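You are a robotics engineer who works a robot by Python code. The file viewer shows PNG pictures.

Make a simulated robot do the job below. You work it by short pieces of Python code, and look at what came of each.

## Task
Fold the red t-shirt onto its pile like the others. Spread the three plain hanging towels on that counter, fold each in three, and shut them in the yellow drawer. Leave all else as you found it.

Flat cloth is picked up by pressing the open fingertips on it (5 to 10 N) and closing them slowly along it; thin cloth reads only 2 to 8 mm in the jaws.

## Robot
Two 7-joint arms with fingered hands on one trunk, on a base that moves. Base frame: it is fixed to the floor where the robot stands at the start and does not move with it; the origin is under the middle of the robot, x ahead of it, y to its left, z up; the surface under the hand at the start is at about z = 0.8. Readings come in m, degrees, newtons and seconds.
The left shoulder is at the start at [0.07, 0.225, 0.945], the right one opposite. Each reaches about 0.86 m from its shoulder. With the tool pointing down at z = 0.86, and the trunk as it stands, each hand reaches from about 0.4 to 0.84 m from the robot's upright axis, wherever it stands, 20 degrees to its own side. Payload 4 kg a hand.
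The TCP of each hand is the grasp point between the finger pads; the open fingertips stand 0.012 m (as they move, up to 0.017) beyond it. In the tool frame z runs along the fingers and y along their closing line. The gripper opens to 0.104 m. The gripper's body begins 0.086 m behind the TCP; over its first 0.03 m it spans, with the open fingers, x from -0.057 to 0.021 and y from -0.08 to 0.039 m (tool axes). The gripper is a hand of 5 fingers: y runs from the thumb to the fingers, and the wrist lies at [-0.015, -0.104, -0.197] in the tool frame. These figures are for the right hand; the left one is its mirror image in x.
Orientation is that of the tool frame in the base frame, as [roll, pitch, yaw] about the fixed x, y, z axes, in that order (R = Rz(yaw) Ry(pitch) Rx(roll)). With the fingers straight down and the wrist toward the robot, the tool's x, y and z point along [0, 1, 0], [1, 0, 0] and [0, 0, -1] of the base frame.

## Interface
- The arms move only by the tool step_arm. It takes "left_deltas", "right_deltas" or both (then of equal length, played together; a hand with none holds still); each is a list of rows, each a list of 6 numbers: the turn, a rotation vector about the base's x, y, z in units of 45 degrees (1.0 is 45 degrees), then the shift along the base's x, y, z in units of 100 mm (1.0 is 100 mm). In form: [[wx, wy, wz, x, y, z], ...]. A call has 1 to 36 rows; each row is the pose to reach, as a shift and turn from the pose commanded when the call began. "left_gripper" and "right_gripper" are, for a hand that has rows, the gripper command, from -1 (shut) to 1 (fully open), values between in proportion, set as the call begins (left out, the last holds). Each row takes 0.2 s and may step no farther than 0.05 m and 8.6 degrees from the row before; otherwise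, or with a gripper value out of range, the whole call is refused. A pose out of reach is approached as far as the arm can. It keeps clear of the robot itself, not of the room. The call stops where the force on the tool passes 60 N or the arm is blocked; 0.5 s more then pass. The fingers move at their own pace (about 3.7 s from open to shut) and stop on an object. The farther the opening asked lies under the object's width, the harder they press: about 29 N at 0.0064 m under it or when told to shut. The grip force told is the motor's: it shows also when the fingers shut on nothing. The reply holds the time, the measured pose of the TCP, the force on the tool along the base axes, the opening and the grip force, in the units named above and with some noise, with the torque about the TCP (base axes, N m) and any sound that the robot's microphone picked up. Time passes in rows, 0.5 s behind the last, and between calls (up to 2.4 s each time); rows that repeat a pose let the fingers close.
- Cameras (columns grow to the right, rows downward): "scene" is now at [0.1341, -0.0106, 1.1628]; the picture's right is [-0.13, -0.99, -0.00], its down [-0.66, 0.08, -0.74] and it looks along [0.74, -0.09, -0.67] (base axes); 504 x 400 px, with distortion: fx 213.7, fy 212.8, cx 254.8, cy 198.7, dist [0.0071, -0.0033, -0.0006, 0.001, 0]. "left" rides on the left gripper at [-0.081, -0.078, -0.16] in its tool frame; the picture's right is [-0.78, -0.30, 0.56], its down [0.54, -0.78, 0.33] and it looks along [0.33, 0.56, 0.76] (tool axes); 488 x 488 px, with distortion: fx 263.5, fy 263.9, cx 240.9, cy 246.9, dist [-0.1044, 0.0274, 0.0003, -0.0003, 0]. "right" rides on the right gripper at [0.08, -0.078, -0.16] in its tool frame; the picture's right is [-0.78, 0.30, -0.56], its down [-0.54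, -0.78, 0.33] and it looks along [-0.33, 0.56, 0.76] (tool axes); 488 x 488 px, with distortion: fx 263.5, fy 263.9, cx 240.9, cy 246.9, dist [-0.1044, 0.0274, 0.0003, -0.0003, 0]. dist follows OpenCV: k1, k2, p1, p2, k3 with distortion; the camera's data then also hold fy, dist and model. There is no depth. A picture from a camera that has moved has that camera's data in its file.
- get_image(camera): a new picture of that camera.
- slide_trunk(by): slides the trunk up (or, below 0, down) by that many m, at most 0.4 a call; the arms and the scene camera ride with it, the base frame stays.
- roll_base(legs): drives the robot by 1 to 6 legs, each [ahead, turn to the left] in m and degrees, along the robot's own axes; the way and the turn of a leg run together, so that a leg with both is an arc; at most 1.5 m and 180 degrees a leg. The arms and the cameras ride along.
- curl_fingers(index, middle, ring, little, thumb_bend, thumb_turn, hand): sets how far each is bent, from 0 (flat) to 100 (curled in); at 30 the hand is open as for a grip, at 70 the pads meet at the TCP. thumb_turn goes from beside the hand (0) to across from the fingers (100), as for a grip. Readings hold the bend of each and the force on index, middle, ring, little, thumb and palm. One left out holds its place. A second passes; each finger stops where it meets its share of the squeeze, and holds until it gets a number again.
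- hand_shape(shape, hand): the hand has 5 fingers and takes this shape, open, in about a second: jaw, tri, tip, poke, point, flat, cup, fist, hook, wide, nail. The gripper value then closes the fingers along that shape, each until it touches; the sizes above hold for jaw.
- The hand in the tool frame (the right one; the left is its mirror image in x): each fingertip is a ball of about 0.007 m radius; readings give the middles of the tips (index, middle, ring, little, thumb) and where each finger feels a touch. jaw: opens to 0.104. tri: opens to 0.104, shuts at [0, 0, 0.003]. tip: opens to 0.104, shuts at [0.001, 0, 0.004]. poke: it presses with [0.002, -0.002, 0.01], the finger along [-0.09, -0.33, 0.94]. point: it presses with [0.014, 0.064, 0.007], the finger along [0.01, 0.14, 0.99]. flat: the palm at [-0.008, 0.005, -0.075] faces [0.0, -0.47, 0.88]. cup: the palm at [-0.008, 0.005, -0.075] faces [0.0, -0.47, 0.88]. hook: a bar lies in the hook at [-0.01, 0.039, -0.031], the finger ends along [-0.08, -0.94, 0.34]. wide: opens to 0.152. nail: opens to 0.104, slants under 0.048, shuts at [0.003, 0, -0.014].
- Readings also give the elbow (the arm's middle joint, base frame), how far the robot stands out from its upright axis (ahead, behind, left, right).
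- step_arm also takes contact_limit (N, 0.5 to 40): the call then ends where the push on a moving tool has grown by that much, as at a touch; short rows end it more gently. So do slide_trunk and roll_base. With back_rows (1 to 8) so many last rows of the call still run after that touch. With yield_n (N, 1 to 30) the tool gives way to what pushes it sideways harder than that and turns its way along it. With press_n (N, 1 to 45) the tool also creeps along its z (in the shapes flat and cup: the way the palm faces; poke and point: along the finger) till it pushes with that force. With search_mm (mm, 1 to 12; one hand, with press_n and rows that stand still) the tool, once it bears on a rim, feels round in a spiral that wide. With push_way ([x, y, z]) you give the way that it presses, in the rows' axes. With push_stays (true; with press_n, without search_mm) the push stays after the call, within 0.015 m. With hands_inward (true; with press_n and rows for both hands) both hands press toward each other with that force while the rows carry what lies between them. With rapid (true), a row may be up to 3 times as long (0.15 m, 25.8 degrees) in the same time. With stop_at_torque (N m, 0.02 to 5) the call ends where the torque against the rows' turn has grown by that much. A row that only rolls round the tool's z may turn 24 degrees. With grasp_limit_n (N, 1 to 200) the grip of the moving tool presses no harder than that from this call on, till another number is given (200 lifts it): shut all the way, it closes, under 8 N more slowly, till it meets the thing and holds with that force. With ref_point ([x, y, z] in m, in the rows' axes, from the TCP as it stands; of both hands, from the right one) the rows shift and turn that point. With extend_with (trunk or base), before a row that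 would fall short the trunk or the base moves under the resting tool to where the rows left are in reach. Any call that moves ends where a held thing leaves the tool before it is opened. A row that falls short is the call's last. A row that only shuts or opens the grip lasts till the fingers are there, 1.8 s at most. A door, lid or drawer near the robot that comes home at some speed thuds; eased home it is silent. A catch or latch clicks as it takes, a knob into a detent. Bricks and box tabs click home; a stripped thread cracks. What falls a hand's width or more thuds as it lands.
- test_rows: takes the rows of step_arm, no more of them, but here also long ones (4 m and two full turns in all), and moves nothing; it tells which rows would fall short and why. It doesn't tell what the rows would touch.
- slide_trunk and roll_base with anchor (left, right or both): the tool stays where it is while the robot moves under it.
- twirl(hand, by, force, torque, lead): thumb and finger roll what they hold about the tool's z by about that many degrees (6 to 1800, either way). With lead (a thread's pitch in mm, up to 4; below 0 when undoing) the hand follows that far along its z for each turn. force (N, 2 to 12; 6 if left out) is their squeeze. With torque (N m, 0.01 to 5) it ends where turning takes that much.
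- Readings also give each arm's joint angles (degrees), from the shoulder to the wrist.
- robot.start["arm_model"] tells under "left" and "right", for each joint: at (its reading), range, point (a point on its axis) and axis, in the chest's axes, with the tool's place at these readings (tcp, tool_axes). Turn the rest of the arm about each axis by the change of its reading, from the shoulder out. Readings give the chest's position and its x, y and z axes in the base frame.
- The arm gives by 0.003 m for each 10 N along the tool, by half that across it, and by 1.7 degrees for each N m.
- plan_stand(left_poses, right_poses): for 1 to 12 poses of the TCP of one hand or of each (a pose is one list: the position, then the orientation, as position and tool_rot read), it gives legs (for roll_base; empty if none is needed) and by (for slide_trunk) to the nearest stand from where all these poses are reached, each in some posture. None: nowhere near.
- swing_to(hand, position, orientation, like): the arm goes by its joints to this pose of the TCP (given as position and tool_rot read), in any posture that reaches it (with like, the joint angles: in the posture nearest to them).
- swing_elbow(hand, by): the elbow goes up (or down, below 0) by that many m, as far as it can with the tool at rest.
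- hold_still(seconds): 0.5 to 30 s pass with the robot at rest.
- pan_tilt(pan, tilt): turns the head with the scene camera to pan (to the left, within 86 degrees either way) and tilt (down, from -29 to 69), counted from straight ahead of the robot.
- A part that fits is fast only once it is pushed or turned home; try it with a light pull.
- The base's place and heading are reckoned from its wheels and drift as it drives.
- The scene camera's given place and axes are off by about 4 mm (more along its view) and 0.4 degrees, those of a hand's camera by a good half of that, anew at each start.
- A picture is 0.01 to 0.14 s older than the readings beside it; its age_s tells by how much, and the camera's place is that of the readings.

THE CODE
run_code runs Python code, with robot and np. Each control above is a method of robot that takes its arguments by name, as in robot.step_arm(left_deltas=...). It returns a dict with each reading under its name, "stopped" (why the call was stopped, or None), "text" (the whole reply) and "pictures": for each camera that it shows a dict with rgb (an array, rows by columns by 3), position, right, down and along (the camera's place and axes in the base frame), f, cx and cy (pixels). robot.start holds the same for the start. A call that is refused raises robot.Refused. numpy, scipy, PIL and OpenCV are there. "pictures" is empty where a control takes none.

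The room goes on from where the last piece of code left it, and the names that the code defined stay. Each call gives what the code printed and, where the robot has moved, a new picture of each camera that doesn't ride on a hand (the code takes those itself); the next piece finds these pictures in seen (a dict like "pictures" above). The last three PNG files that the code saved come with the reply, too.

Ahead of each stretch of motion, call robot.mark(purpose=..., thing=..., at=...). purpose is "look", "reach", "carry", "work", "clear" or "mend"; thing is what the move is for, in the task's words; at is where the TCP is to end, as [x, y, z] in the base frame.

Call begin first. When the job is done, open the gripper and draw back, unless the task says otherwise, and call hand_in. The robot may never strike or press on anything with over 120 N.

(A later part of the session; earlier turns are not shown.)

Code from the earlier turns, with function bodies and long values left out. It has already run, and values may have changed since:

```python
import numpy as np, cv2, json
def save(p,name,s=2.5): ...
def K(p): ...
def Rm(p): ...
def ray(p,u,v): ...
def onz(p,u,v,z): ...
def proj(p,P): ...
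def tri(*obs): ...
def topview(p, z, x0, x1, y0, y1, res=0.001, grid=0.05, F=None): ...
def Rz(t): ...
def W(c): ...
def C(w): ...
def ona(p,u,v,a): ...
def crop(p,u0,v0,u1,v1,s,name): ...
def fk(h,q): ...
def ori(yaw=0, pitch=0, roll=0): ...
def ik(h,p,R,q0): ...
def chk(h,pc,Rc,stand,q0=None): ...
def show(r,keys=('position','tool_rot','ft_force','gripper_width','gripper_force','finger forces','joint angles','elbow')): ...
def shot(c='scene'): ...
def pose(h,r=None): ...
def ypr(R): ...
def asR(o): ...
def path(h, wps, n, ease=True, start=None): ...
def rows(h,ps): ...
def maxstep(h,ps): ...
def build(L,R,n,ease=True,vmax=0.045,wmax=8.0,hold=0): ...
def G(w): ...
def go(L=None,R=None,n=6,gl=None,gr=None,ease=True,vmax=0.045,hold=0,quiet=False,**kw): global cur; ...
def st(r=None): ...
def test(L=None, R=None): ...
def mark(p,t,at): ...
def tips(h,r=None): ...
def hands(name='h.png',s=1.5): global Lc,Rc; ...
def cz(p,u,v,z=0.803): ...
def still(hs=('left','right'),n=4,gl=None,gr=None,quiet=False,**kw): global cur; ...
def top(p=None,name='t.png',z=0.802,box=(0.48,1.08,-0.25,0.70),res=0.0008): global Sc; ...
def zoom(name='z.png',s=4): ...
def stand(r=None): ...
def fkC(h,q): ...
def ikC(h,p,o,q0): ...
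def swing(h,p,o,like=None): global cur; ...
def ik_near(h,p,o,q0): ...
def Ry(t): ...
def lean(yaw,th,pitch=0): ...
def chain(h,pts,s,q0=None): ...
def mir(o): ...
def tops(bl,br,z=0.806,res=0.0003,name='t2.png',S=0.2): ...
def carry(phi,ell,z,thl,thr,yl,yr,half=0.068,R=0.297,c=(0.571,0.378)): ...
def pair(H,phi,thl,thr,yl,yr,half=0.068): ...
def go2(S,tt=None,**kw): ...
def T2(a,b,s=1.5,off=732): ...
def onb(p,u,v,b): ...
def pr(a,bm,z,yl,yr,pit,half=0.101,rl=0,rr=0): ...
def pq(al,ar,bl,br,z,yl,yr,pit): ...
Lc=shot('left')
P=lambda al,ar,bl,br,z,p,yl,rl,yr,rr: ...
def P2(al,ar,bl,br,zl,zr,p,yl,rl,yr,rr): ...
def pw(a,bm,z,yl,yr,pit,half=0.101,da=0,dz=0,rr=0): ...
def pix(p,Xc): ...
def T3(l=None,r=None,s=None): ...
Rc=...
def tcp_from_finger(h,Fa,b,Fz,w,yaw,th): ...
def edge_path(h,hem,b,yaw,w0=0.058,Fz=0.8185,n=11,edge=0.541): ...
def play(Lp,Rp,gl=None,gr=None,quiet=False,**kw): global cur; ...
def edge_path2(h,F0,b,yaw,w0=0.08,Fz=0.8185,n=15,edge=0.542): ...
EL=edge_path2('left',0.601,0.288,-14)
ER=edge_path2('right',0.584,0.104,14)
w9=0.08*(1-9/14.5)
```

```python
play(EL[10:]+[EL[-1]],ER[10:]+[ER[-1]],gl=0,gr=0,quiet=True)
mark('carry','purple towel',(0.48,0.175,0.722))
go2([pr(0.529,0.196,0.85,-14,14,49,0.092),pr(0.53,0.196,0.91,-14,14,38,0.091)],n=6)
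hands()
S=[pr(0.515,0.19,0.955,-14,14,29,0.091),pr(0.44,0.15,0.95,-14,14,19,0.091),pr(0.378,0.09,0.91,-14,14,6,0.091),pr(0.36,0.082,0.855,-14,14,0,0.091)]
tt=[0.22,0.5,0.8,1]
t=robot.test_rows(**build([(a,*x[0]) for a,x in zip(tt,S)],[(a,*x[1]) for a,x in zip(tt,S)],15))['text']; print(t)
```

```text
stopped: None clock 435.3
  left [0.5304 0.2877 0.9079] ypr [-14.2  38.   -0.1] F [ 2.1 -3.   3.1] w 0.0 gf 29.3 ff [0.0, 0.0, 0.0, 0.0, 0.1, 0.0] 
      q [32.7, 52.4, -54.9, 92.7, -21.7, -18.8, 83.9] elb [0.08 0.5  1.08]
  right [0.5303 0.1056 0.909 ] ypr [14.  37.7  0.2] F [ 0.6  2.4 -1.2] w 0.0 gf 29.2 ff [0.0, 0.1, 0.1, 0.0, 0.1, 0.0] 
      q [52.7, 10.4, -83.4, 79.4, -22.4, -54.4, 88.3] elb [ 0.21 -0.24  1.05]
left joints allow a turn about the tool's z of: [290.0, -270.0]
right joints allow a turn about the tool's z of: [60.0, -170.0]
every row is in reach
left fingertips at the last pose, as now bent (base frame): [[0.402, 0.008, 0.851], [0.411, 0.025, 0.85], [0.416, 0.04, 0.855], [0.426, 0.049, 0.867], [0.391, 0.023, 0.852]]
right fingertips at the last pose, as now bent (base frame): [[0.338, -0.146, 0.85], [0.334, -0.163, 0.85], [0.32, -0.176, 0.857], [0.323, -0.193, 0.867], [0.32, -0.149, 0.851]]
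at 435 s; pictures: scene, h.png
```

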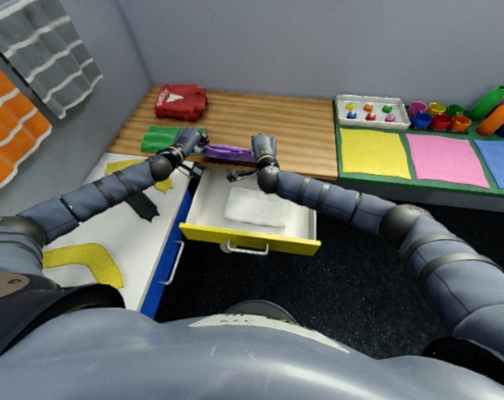

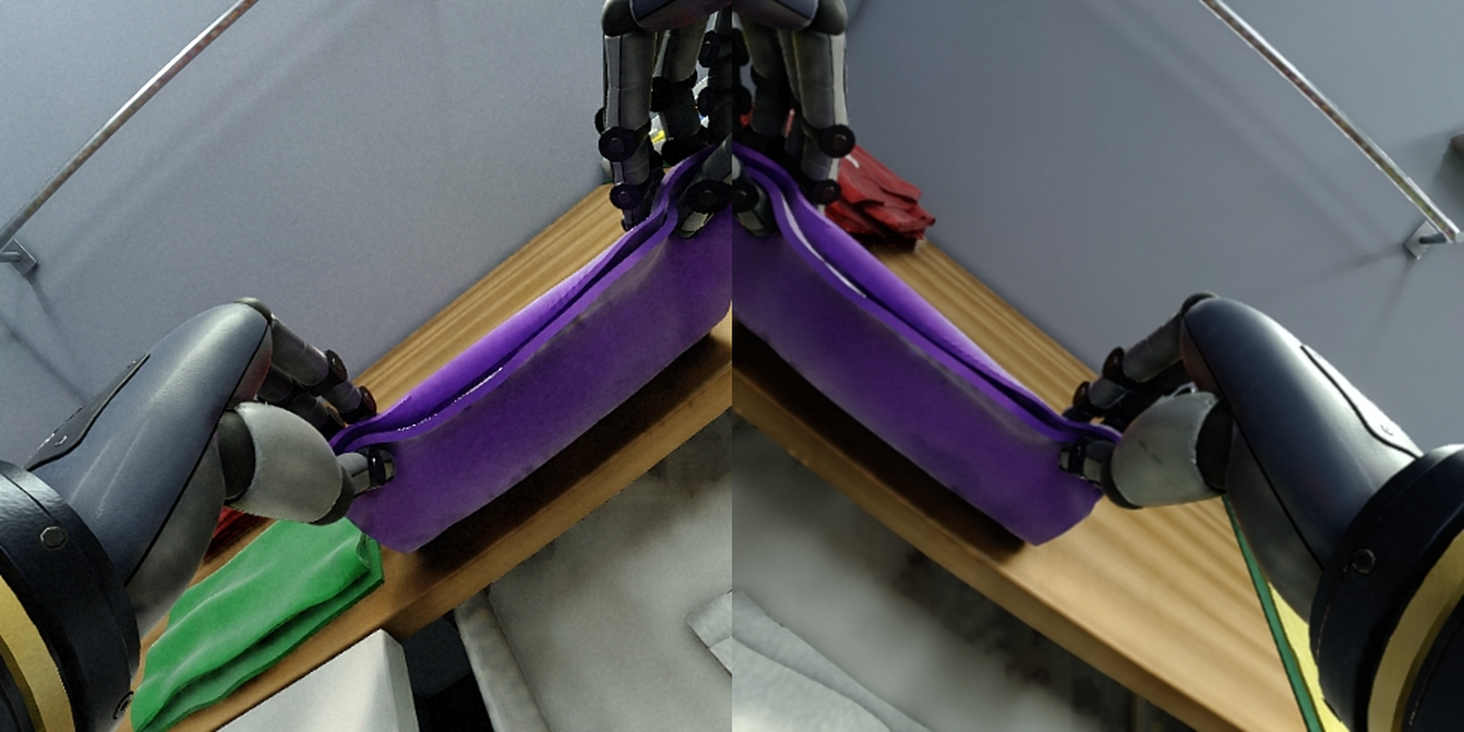

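```python
go2(S,tt=tt,n=15)
hands(); Sc=shot(); save(Sc['rgb'][130:300,140:360],'s.png',4)
```

```text
stopped: None clock 438.7
  left [0.3589 0.1718 0.8556] ypr [-14.3   0.    0.2] F [ 0.8 -5.4  3.1] w 0.0 gf 29.0 ff [0.1, 0.1, 0.1, 0.0, 0.0, 0.0] 
      q [52.9, 49.4, -84.2, 116.9, 24.4, -62.1, 65.7] elb [0.14 0.49 1.11]
  right [ 0.3597 -0.01    0.8557] ypr [14.   0.5 -0.1] F [-0.1  4.3 -0.3] w 0.0 gf 28.6 ff [0.0, 0.1, 0.0, 0.1, 0.0, 0.0] 
      q [51.6, 30.7, -83.1, 110.9, 19.8, -74.0, 69.6] elb [ 0.18 -0.35  1.07]
left joints allow a turn about the tool's z of: [220.0, -110.0]
right joints allow a turn about the tool's z of: [60.0, -220.0]
at 440 s; pictures: scene, h.png, s.png
```

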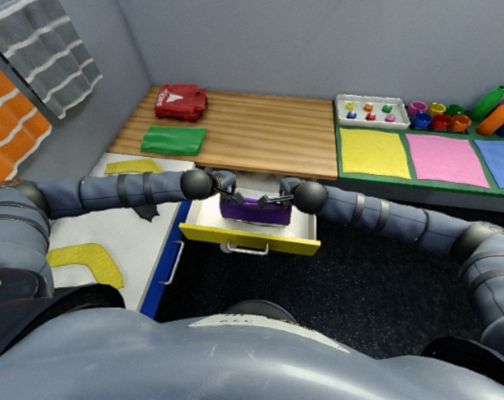

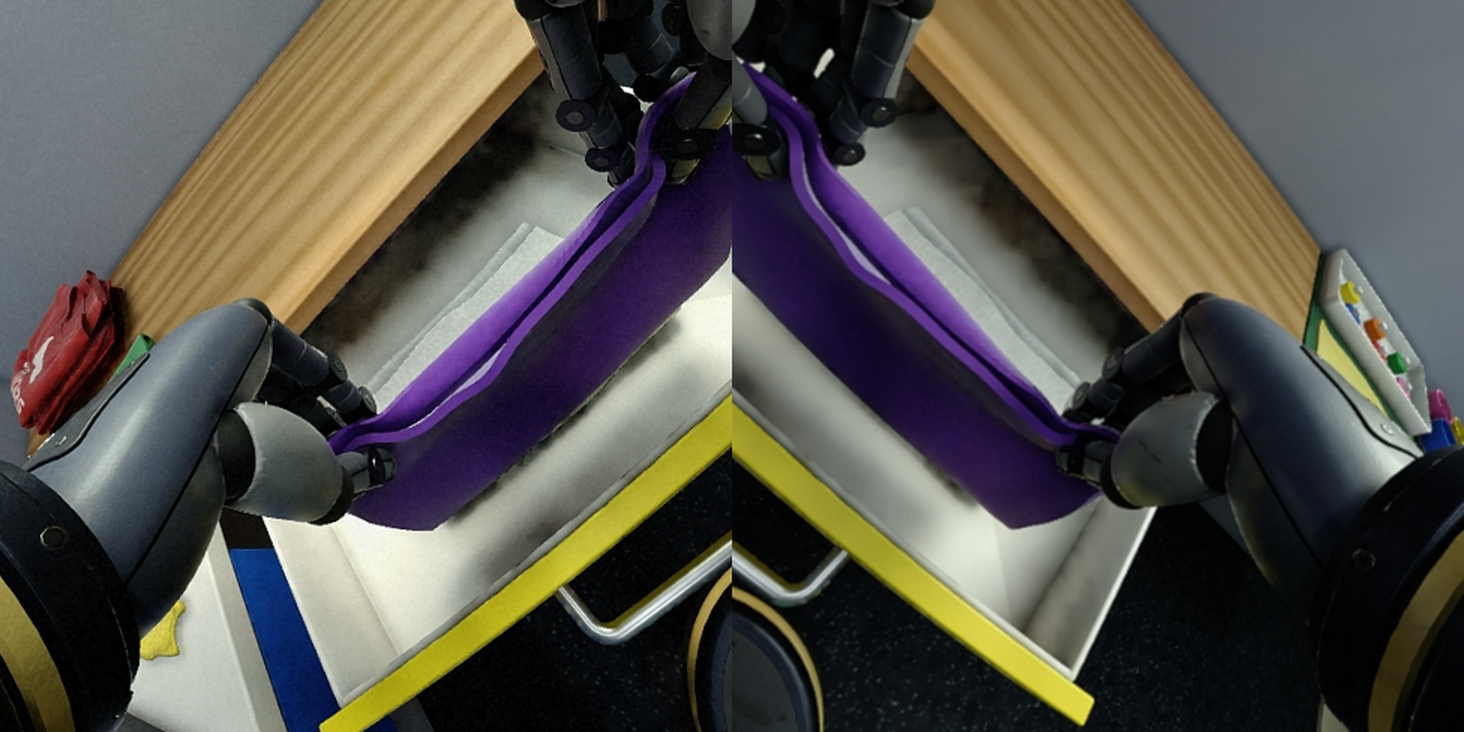

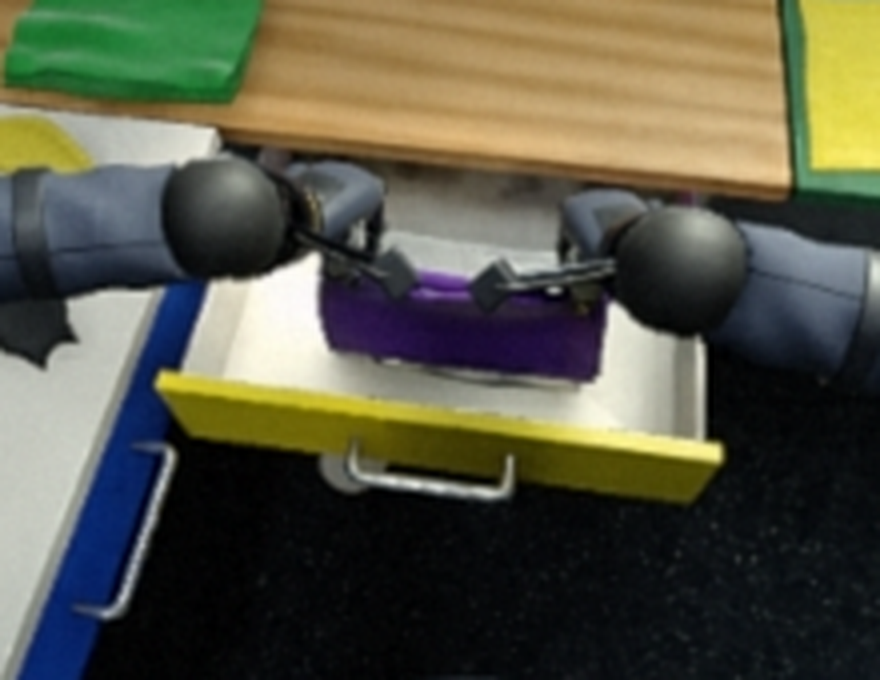

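```python
print(T3((435,530),None,(2*(140+332/4),2*(130+350/4))),T3(None,(1010,528),(2*(140+597/4),2*(130+382/4))))
```

```text
(array([0.331, 0.199, 0.761]), [0.0023, 0.0023]) (array([ 0.337, -0.04 ,  0.744]), [0.0015, 0.0015])
at 440 s; pictures: none, as the robot has not moved
```

```python
go2([pr(0.372,0.083,0.824,-14,14,0,0.09),pr(0.403,0.083,0.802,-14,14,0,0.09),pr(0.44,0.083,0.768,-14,14,0,0.09)],n=8)
hands()
```

```text
stopped: None clock 442.2
  left [0.4403 0.1744 0.7679] ypr [-13.9  -0.1   0.2] F [ 1.5 -4.5  4.1] w 0.0 gf 28.7 ff [0.0, 0.0, 0.1, 0.0, 0.1, 0.1] 
      q [51.3, 38.1, -86.0, 88.5, 25.4, -45.8, 59.8] elb [0.16 0.44 1.08]
  right [ 0.4393 -0.0063  0.7676] ypr [14.1 -0.1  0.1] F [-0.1  3.7 -0.9] w 0.0 gf 29.3 ff [0.0, 0.0, 0.0, 0.0, 0.0, 0.0] 
      q [50.1, 22.1, -84.3, 82.3, 20.7, -54.6, 63.3] elb [ 0.19 -0.3   1.05]
left joints allow a turn about the tool's z of: [30.0, -140.0]
right joints allow a turn about the tool's z of: [100.0, -40.0]
at 442 s; pictures: scene, h.png
```

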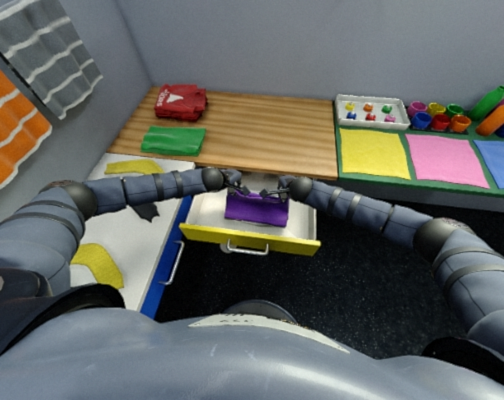

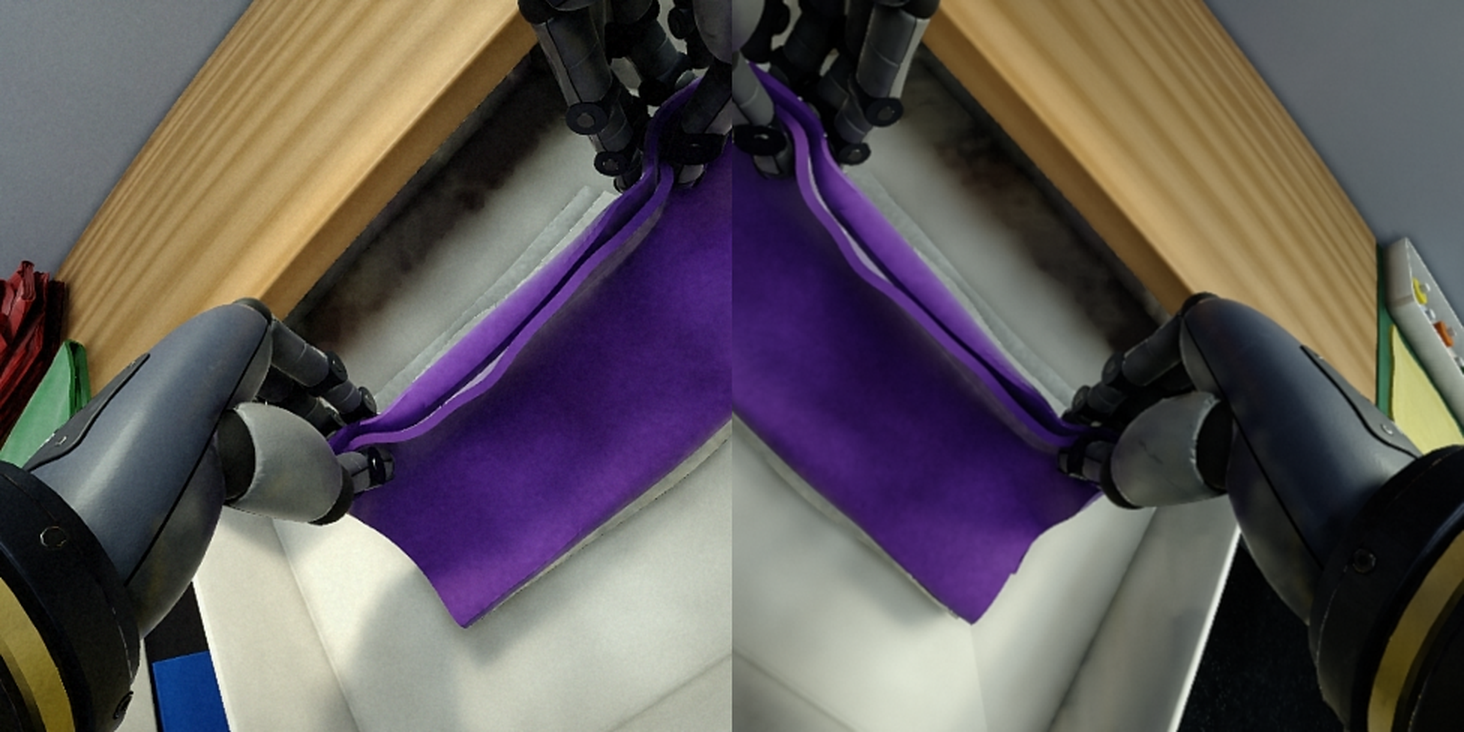

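```python
go2([pr(0.459,0.083,0.745,-14,14,-1,0.09),pr(0.471,0.083,0.726,-14,14,-3,0.0895)],n=4,quiet=True)
mark('clear','purple towel',(0.46,0.175,0.80))
go2([pr(0.479,0.083,0.735,-14,14,-2,0.0895),pr(0.479,0.083,0.758,-14,14,3,0.09),pr(0.46,0.09,0.805,-14,14,11,0.093)],n=8,gl=0.045,gr=0.045)
hands()
```

```text
stopped: None clock 445.6
  left [0.4597 0.1829 0.8053] ypr [-13.9  10.8  -0.2] F [ 1.6 -1.8  1.3] w 0.0449 gf 0.0 ff [0.1, 0.0, 0.0, 0.0, 0.0, 0.0] 
      q [48.4, 42.7, -81.7, 94.3, 12.0, -42.3, 67.0] elb [0.14 0.46 1.08]
  right [ 0.4607 -0.0034  0.8041] ypr [14.1 10.6  0. ] F [ 0.6  0.1 -0.8] w 0.0459 gf 0.0 ff [0.0, 0.0, 0.0, 0.1, 0.0, 0.0] 
      q [48.6, 24.4, -81.7, 87.8, 8.2, -53.8, 69.0] elb [ 0.18 -0.32  1.05]
left joints allow a turn about the tool's z of: [50.0, -170.0]
right joints allow a turn about the tool's z of: [110.0, -60.0]
at 446 s; pictures: scene, h.png
```

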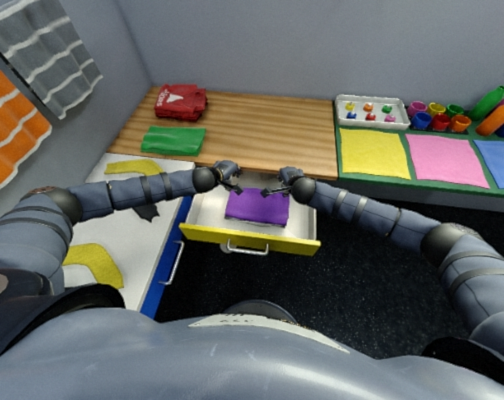

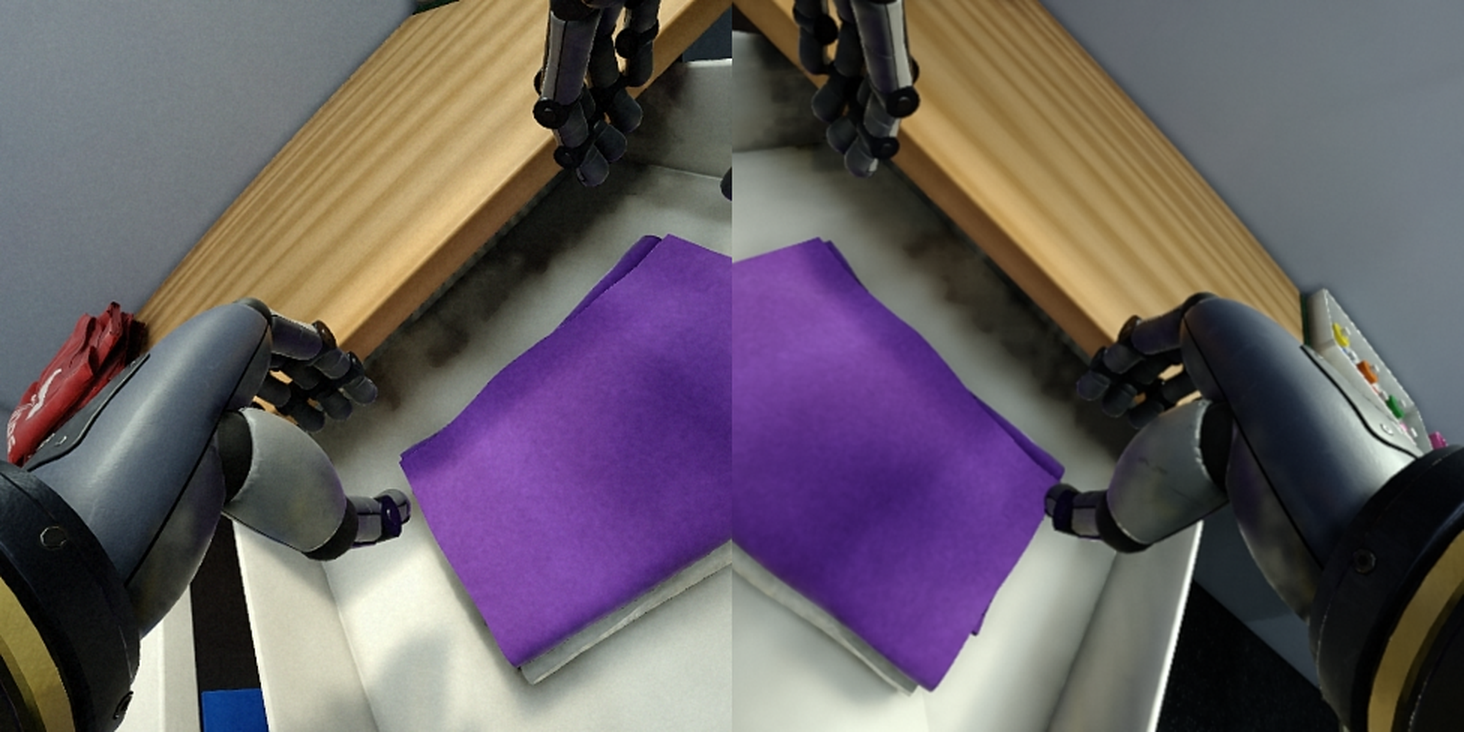

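```python
print('far left',T2((401,461),(818,238)),'far right',T2((668,235),(1063,483)))
print('near',cz(Lc,516/1.5,668/1.5,0.712),cz(Rc,(931-732)/1.5,692/1.5,0.712),'white',cz(Lc,531/1.5,684/1.5,0.69))
top(name='top.png',box=(0.45,0.85,0.0,0.7),res=0.0007)
s=stand()
chain('left',[((0.56,0.35,0.90),ori(0,18)),((0.645,0.43,0.86),ori(10,8)),((0.645,0.43,0.822),ori(10,5)),((0.63,0.25,0.822),ori(10,5)),((0.625,0.06,0.822),ori(10,5))],s)
chain('left',[((0.56,0.35,0.90),ori(0,18)),((0.64,0.43,0.86),ori(0,22)),((0.64,0.43,0.822),ori(0,22)),((0.63,0.25,0.822),ori(0,22)),((0.62,0.1,0.822),ori(0,22))],s)
```

```text
far left (array([0.502, 0.199, 0.718]), [0.001, 0.001]) far right (array([ 0.492, -0.035,  0.717]), [0.0019, 0.0019])
near [0.3639 0.2062 0.712 ] [ 0.3559 -0.0311  0.712 ] white [0.3569 0.2107 0.69  ]
  l [0.56 0.35 0.9 ] err 0.0 marg 60 q [ 46.  50. -58.  84.  25. -38.  49.] elb [0.12 0.49 1.1 ] wr [0.4  0.36 1.06]
  l [0.645 0.43  0.86 ] err 0.0 marg 32 q [ 60.  29. -54.  34.  48. -35.  16.] elb [0.21 0.4  1.11] wr [0.51 0.42 1.04]
  l [0.645 0.43  0.822] err 2.5 marg 6 q [ 65.  18. -51.   8.  61. -28.  -6.] elb [0.24 0.34 1.13] wr [0.52 0.42 1.01]
  l [0.63  0.25  0.822] err 0.0 marg 42 q [ 57.  19. -63.  45.  27. -45.  47.] elb [0.22 0.34 1.08] wr [0.51 0.24 1.01]
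  l [0.625 0.06  0.822] err 0.0 marg 16 q [ 64.  -7. -80.  24.  28. -45.  64.] elb [0.25 0.19 1.11] wr [0.5  0.05 1.01]
  l [0.56 0.35 0.9 ] err 0.0 marg 60 q [ 46.  50. -58.  84.  25. -38.  49.] elb [0.12 0.49 1.1 ] wr [0.4  0.36 1.06]
  l [0.64 0.43 0.86] err 0.0 marg 44 q [ 50.  37. -50.  46.  55. -18.   5.] elb [0.17 0.44 1.08] wr [0.47 0.44 1.  ]
  l [0.64  0.43  0.822] err 0.0 marg 33 q [ 48.  30. -43.  35.  67. -15. -17.] elb [0.18 0.41 1.07] wr [0.47 0.45 0.97]
  l [0.63  0.25  0.822] err 0.0 marg 46 q [ 44.  23. -51.  56.   4. -29.  51.] elb [0.17 0.37 1.04] wr [0.46 0.26 0.97]
  l [0.62  0.1   0.822] err 0.0 marg 34 q [ 52.  11. -70.  53.  -5. -41.  74.] elb [0.21 0.3  1.05] wr [0.45 0.11 0.97]
at 446 s; pictures: top.png
```

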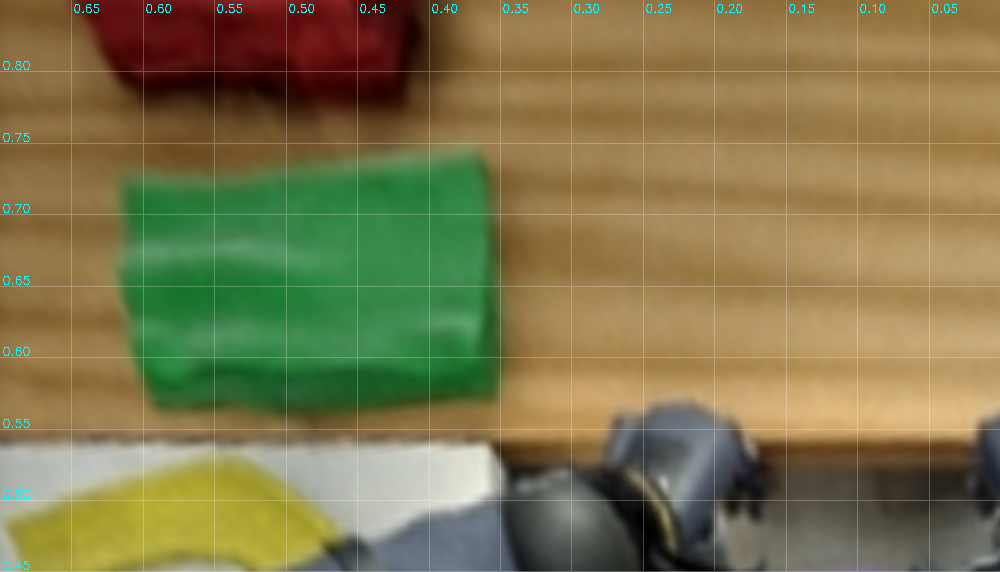

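```python
mark('reach','green towel',(0.653,0.395,0.823))
Lw=[(0.3,(0.48,0.24,0.86),ori(-10,16)),(0.72,(0.635,0.385,0.875),ori(0,21)),(1,(0.653,0.395,0.8235),ori(0,21))]
Rw=[(0.3,(0.46,-0.04,0.85),ori(14,17)),(1,(0.48,-0.13,0.87),ori(14,28))]
t=robot.test_rows(**build(Lw,Rw,12))['text']; print(t)
if 'every row is in reach' in t:
    go(L=Lw,R=Rw,n=12,gl=0.004,gr=0.08)
    hands(); print(tips('left').round(3))
```

```text
every row is in reach
left fingertips at the last pose, as now bent (base frame): [[0.78, 0.089, 0.83], [0.787, 0.104, 0.83], [0.792, 0.119, 0.834], [0.796, 0.135, 0.846], [0.73, 0.117, 0.809]]
right fingertips at the last pose, as now bent (base frame): [[0.419, -0.307, 0.881], [0.415, -0.324, 0.881], [0.411, -0.339, 0.885], [0.405, -0.354, 0.896], [0.364, -0.304, 0.853]]
stopped: None clock 450.2
  left [0.653  0.3949 0.8239] ypr [-0.3 20.9  0. ] F [ 2.5 -2.4  3.5] w 0.003 gf 0.1 ff [0.0, 0.0, 0.0, 0.0, 0.0, 0.0] 
      q [64.9, 31.0, -98.8, 33.7, 51.7, -3.1, 45.8] elb [0.22 0.4  1.12]
  right [ 0.4791 -0.1303  0.8703] ypr [14.2 28.1 -0.3] F [ 0.7  0.7 -0.9] w 0.0799 gf 0.1 ff [0.0, 0.1, 0.0, 0.0, 0.0, 0.1] 
      q [42.7, 46.4, -74.7, 101.5, -12.0, -40.0, 80.3] elb [ 0.12 -0.42  1.08]
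left joints allow a turn about the tool's z of: [0.0, 0.0]
right joints allow a turn about the tool's z of: [170.0, -310.0]
[[0.662 0.389 0.824]
 [0.662 0.406 0.824]
 [0.663 0.422 0.828]
 [0.661 0.438 0.84 ]
 [0.646 0.395 0.818]]
at 450 s; pictures: scene, h.png
```

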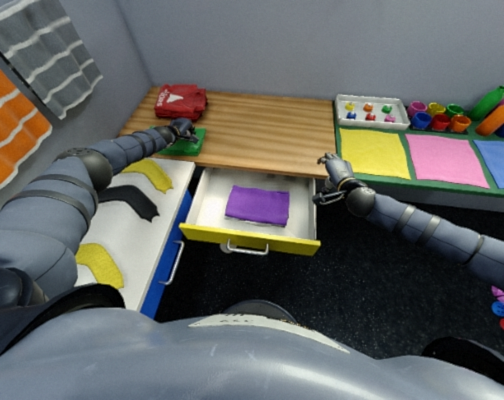

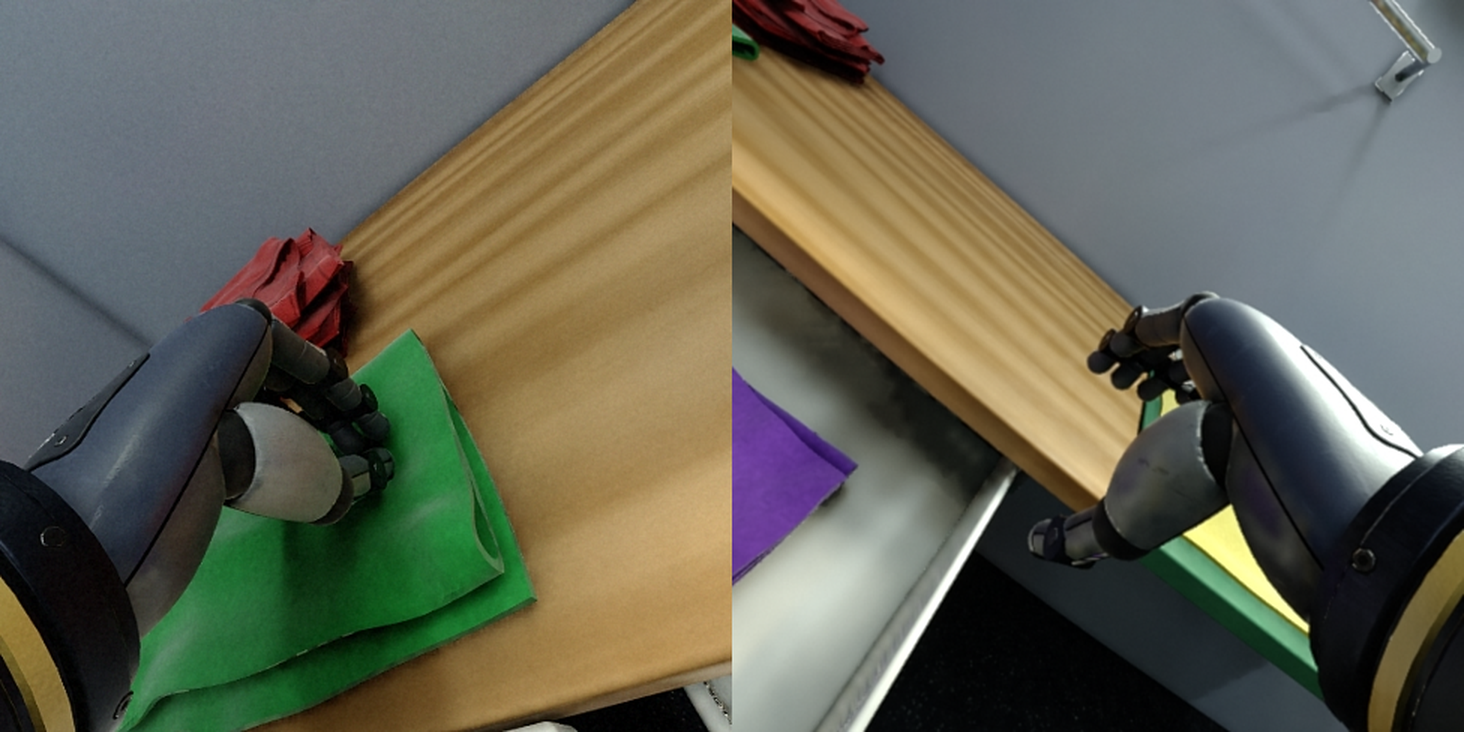

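```python
mark('carry','green towel',(0.643,0.105,0.822))
Lw=[(0.06,(0.653,0.393,0.8222),ori(0,21)),(0.45,(0.645,0.27,0.8222),ori(0,21)),(1,(0.641,0.10,0.8222),ori(0,21))]
t=robot.test_rows(**build(Lw,None,15))['text']; print(t)
if 'every row is in reach' in t:
    go(L=Lw,n=15)
    hands(); top(name='top.png',box=(0.45,0.85,-0.1,0.6),res=0.0007)
```

```text
every row is in reach
left fingertips at the last pose, as now bent (base frame): [[0.635, -0.17, 0.821], [0.642, -0.154, 0.821], [0.648, -0.139, 0.825], [0.652, -0.124, 0.837], [0.622, -0.158, 0.815]]
stopped: None clock 453.6
  left [0.6412 0.1006 0.8233] ypr [ 0.3 20.9  0.3] F [-0.2  0.3  5.2] w 0.0023 gf 0.0 ff [0.0, 0.1, 0.0, 0.0, 0.1, 0.1] 
      q [52.6, 6.1, -64.2, 43.7, -3.9, -36.3, 67.5] elb [0.22 0.27 1.06]
  right [ 0.4789 -0.1303  0.8706] ypr [14.2 28.1 -0.2] F [ 0.4  0.1 -1.6] w 0.0799 gf 0.1 ff [0.0, 0.0, 0.0, 0.1, 0.1, 0.1] 
      q [42.8, 46.4, -74.7, 101.5, -11.9, -40.0, 80.2] elb [ 0.12 -0.42  1.08]
left joints allow a turn about the tool's z of: [30.0, -40.0]
at 454 s; pictures: scene, h.png, top.png
```

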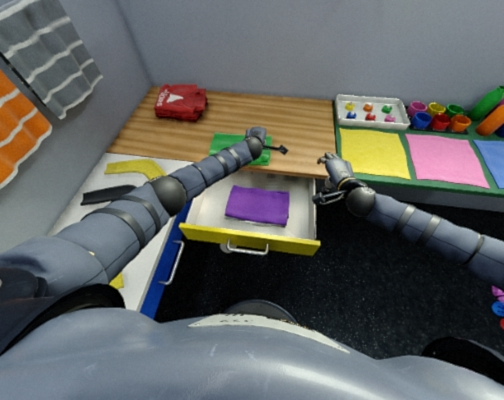

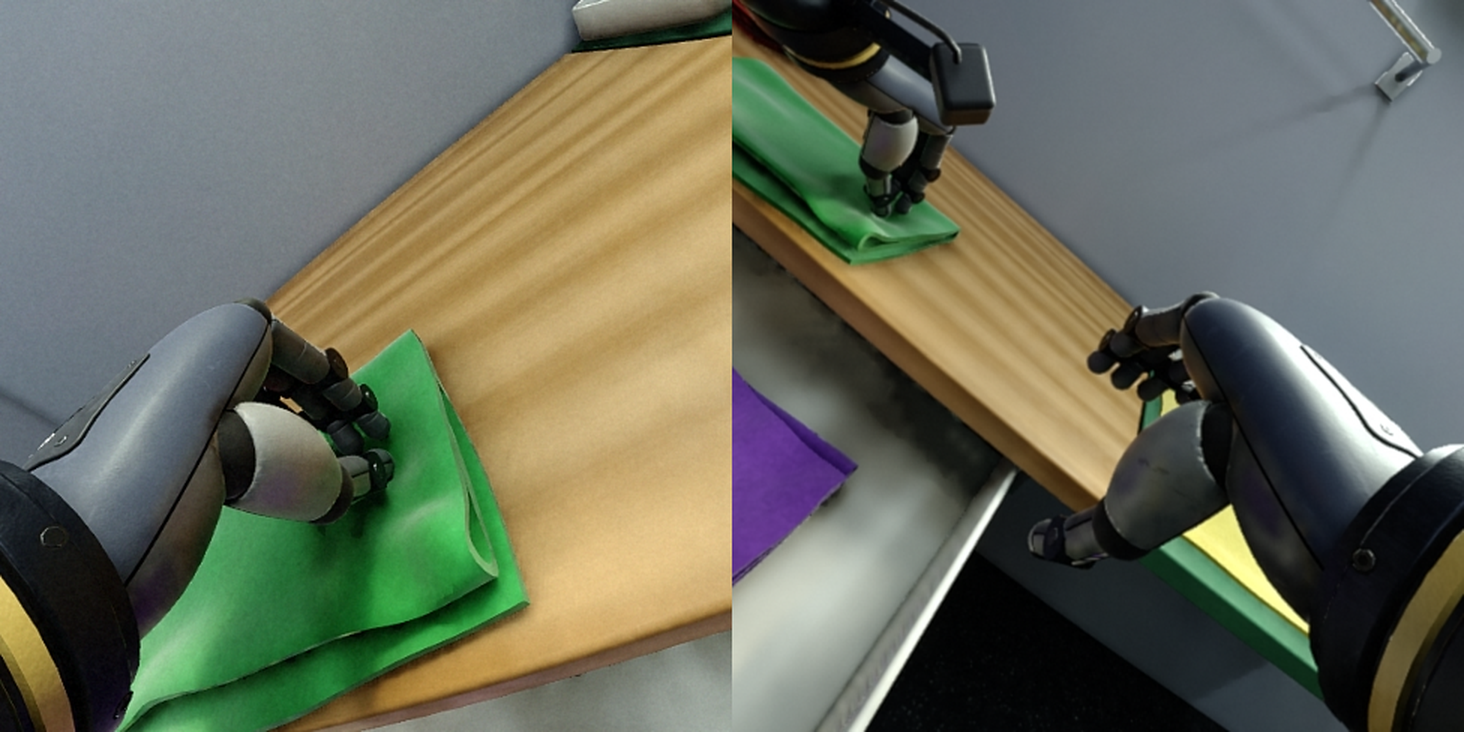

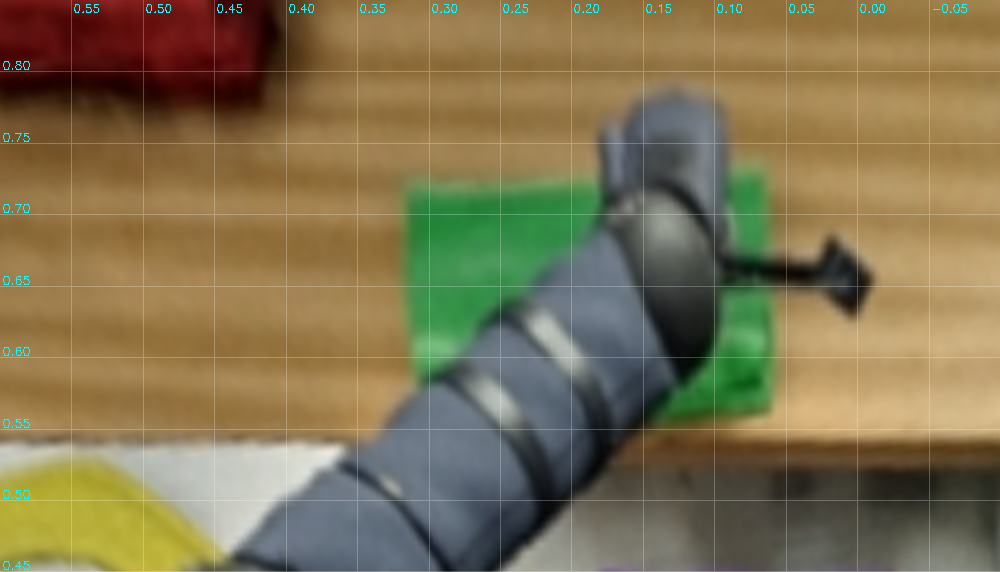

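```python
mark('reach','green towel',(0.565,0.278,0.80))
go(L=[(1,(0.636,0.104,0.855),ori(-1,22))],n=2,ease=False,quiet=True)
Lw=[(0.45,(0.585,0.21,0.88),ori(-9,25)),(1,(0.525,0.278,0.857),ori(-14,28))]
Rw=[(0.5,(0.495,-0.045,0.868),ori(14,28)),(1,(0.525,0.092,0.857),ori(14,28))]
t=robot.test_rows(**build(Lw,Rw,10))['text']; print(t)
if 'every row is in reach' in t:
    go(L=Lw,R=Rw,n=10,gl=0.08,gr=0.08)
    hands()
```

```text
every row is in reach
left fingertips at the last pose, as now bent (base frame): [[0.596, 0.038, 0.858], [0.606, 0.051, 0.858], [0.615, 0.065, 0.862], [0.622, 0.08, 0.873], [0.586, 0.053, 0.85]]
right fingertips at the last pose, as now bent (base frame): [[0.563, -0.123, 0.876], [0.56, -0.14, 0.876], [0.557, -0.156, 0.88], [0.547, -0.171, 0.892], [0.479, -0.116, 0.832]]
stopped: None clock 456.8
  left [0.5248 0.2778 0.8568] ypr [-13.8  27.9   0.2] F [ 2.5 -3.3  3.1] w 0.0822 gf 0.0 ff [0.1, 0.0, 0.1, 0.1, 0.0, 0.1] 
      q [36.3, 49.1, -60.5, 88.2, -1.2, -22.0, 65.6] elb [0.09 0.49 1.07]
  right [0.5252 0.0924 0.8568] ypr [13.7 28.   0.2] F [ 0.4  0.4 -0.2] w 0.0799 gf 0.1 ff [0.0, 0.1, 0.0, 0.0, 0.0, 0.0] 
      q [47.7, 9.2, -77.2, 74.3, -14.5, -50.1, 77.8] elb [ 0.2  -0.23  1.03]
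left joints allow a turn about the tool's z of: [300.0, -210.0]
right joints allow a turn about the tool's z of: [60.0, -130.0]
at 457 s; pictures: scene, h.png
```

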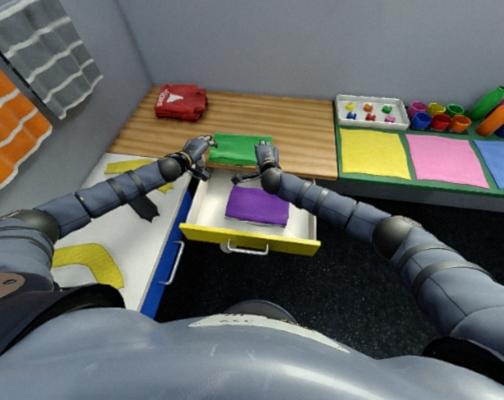

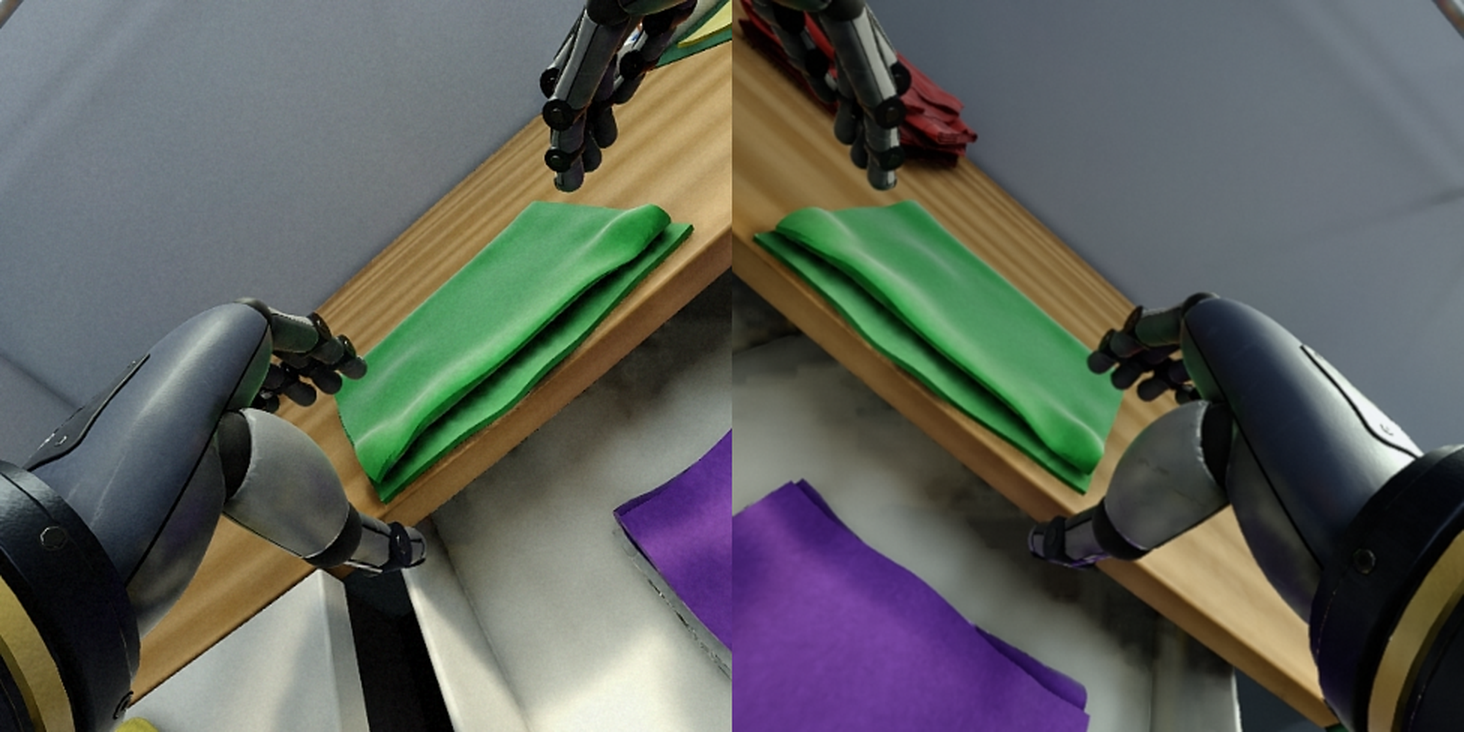

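```python
print('hem corners',T2((384,503),(753,240)),T2((693,230),(1085,493)))
print('F1 corners',T2((378,483),(776,228)),T2((671,220),(1090,473)))
print('hem',[cz(Lc,u/1.5,v/1.5,0.804) for u,v in ((430,468),)],[cz(Rc,(u-732)/1.5,v/1.5,0.804) for u,v in ((1040,464),)])
print('F1 low edge',[cz(Lc,u/1.5,v/1.5,0.815) for u,v in ((412,445),)],[cz(Rc,(u-732)/1.5,v/1.5,0.815) for u,v in ((1050,447),)])
```

```text
hem corners (array([0.547, 0.304, 0.803]), [0.0009, 0.0009]) (array([0.553, 0.061, 0.807]), [0.002, 0.002])
F1 corners (array([0.553, 0.298, 0.814]), [0.0018, 0.0018]) (array([0.559, 0.067, 0.818]), [0.0014, 0.0014])
hem [array([0.5431, 0.2678, 0.804 ])] [array([0.5557, 0.0938, 0.804 ])]
F1 low edge [array([0.5566, 0.2681, 0.815 ])] [array([0.5607, 0.096 , 0.815 ])]
at 457 s; pictures: none, as the robot has not moved
```

```python
EL=edge_path2('left',0.586,0.277,-14); ER=edge_path2('right',0.592,0.092,14)
go(L=[(0.6,EL[0][0]+[0,0,0.022],EL[0][1]),(1,*EL[0])],R=[(0.6,ER[0][0]+[0,0,0.022],ER[0][1]),(1,*ER[0])],n=6,quiet=True)
play(EL[1:10],ER[1:10],gl=w9,gr=w9)
hands()
```

```text
stopped: None clock 460.6
  left [0.5368 0.2767 0.8025] ypr [-14.1  51.3   0. ] F [-0.1 -1.7  4.6] w 0.0307 gf 0.0 ff [0.0, 0.0, 0.0, 0.1, 0.0, 0.1] 
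      q [11.3, 15.1, -6.4, 64.8, -33.4, 19.4, 47.8] elb [0.03 0.33 0.94]
  right [0.5375 0.0922 0.8028] ypr [14.2 51.  -0.3] F [ 0.8  1.7 -1.2] w 0.031 gf 0.1 ff [0.0, 0.0, 0.0, 0.0, 0.0, 0.0] 
      q [38.8, 1.9, -80.1, 49.9, -71.5, -45.4, 125.3] elb [ 0.16 -0.19  1.  ]
left joints allow a turn about the tool's z of: [270.0, -40.0]
right joints allow a turn about the tool's z of: [40.0, -110.0]
at 461 s; pictures: scene, h.png
```

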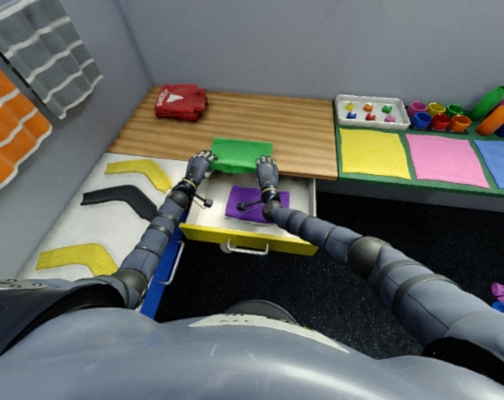

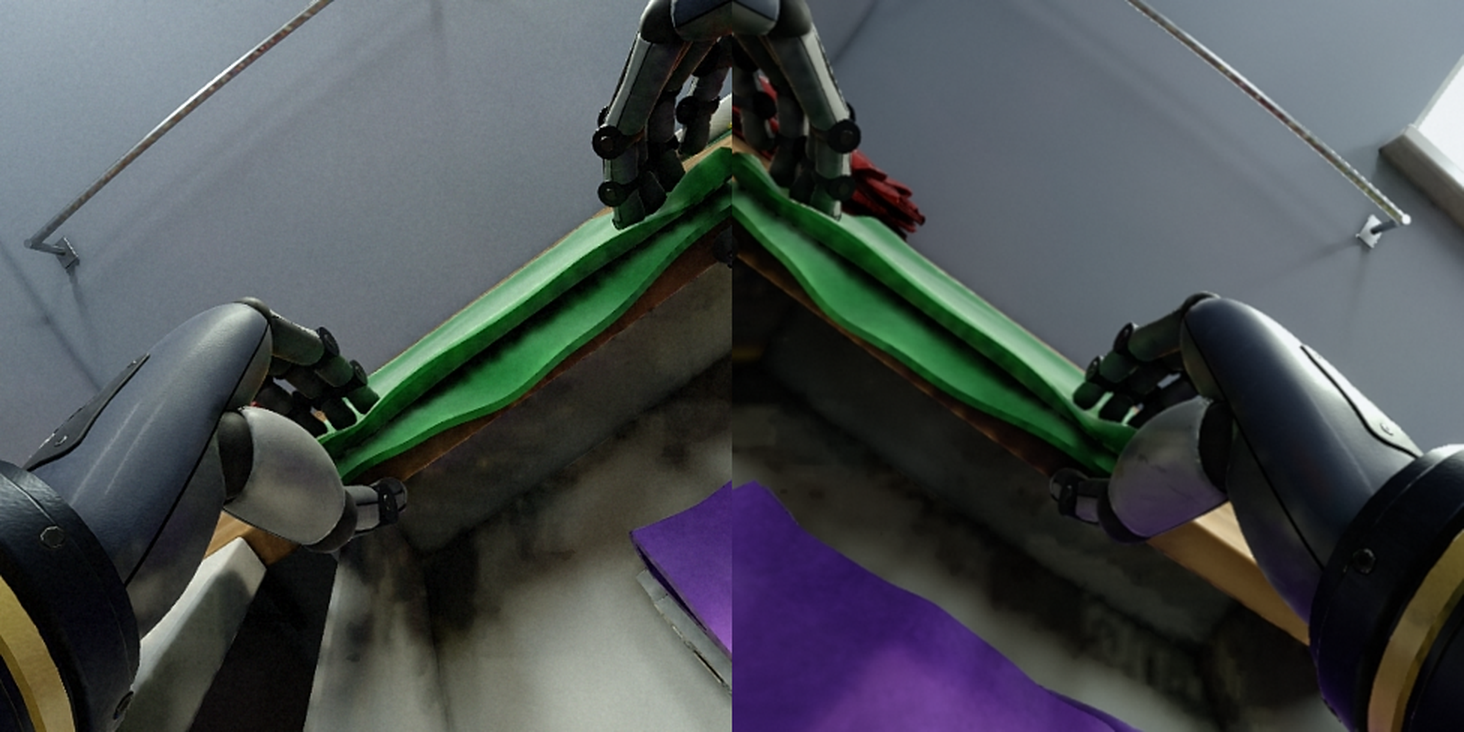

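```python
play(EL[10:]+[EL[-1]],ER[10:]+[ER[-1]],gl=0,gr=0,quiet=True)
mark('carry','green towel',(0.475,0.18,0.745))
go2([pr(0.529,0.1845,0.85,-14,14,49,0.0925),pr(0.53,0.1845,0.91,-14,14,38,0.0915)],n=6)
hands()
S=[pr(0.515,0.18,0.958,-14,14,29,0.091),pr(0.44,0.145,0.955,-14,14,19,0.091),pr(0.38,0.095,0.92,-14,14,6,0.091),pr(0.362,0.087,0.872,-14,14,0,0.091)]
tt=[0.22,0.5,0.8,1]
t=robot.test_rows(**build([(a,*x[0]) for a,x in zip(tt,S)],[(a,*x[1]) for a,x in zip(tt,S)],15))['text']; print(t)
```

```text
stopped: None clock 464.3
  left [0.5294 0.2762 0.9073] ypr [-13.7  37.9   0.2] F [ 1.7 -2.9  2.9] w 0.0 gf 29.1 ff [0.0, 0.0, 0.0, 0.1, 0.0, 0.0] 
      q [25.4, 47.2, -43.7, 93.6, -10.2, -19.5, 64.6] elb [0.06 0.48 1.04]
  right [0.5302 0.0923 0.9088] ypr [13.9 37.9 -0.1] F [ 0.5  2.6 -2.4] w 0.0 gf 28.9 ff [0.0, 0.0, 0.0, 0.0, 0.0, 0.1] 
      q [44.9, 10.9, -72.5, 80.9, -26.0, -50.6, 79.2] elb [ 0.19 -0.24  1.02]
left joints allow a turn about the tool's z of: [300.0, -270.0]
right joints allow a turn about the tool's z of: [60.0, -180.0]
every row is in reach
left fingertips at the last pose, as now bent (base frame): [[0.406, 0.01, 0.866], [0.414, 0.024, 0.866], [0.417, 0.044, 0.874], [0.431, 0.054, 0.884], [0.395, 0.026, 0.868]]
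right fingertips at the last pose, as now bent (base frame): [[0.339, -0.14, 0.867], [0.335, -0.159, 0.867], [0.327, -0.173, 0.872], [0.326, -0.188, 0.884], [0.322, -0.145, 0.868]]
at 465 s; pictures: scene, h.png
```

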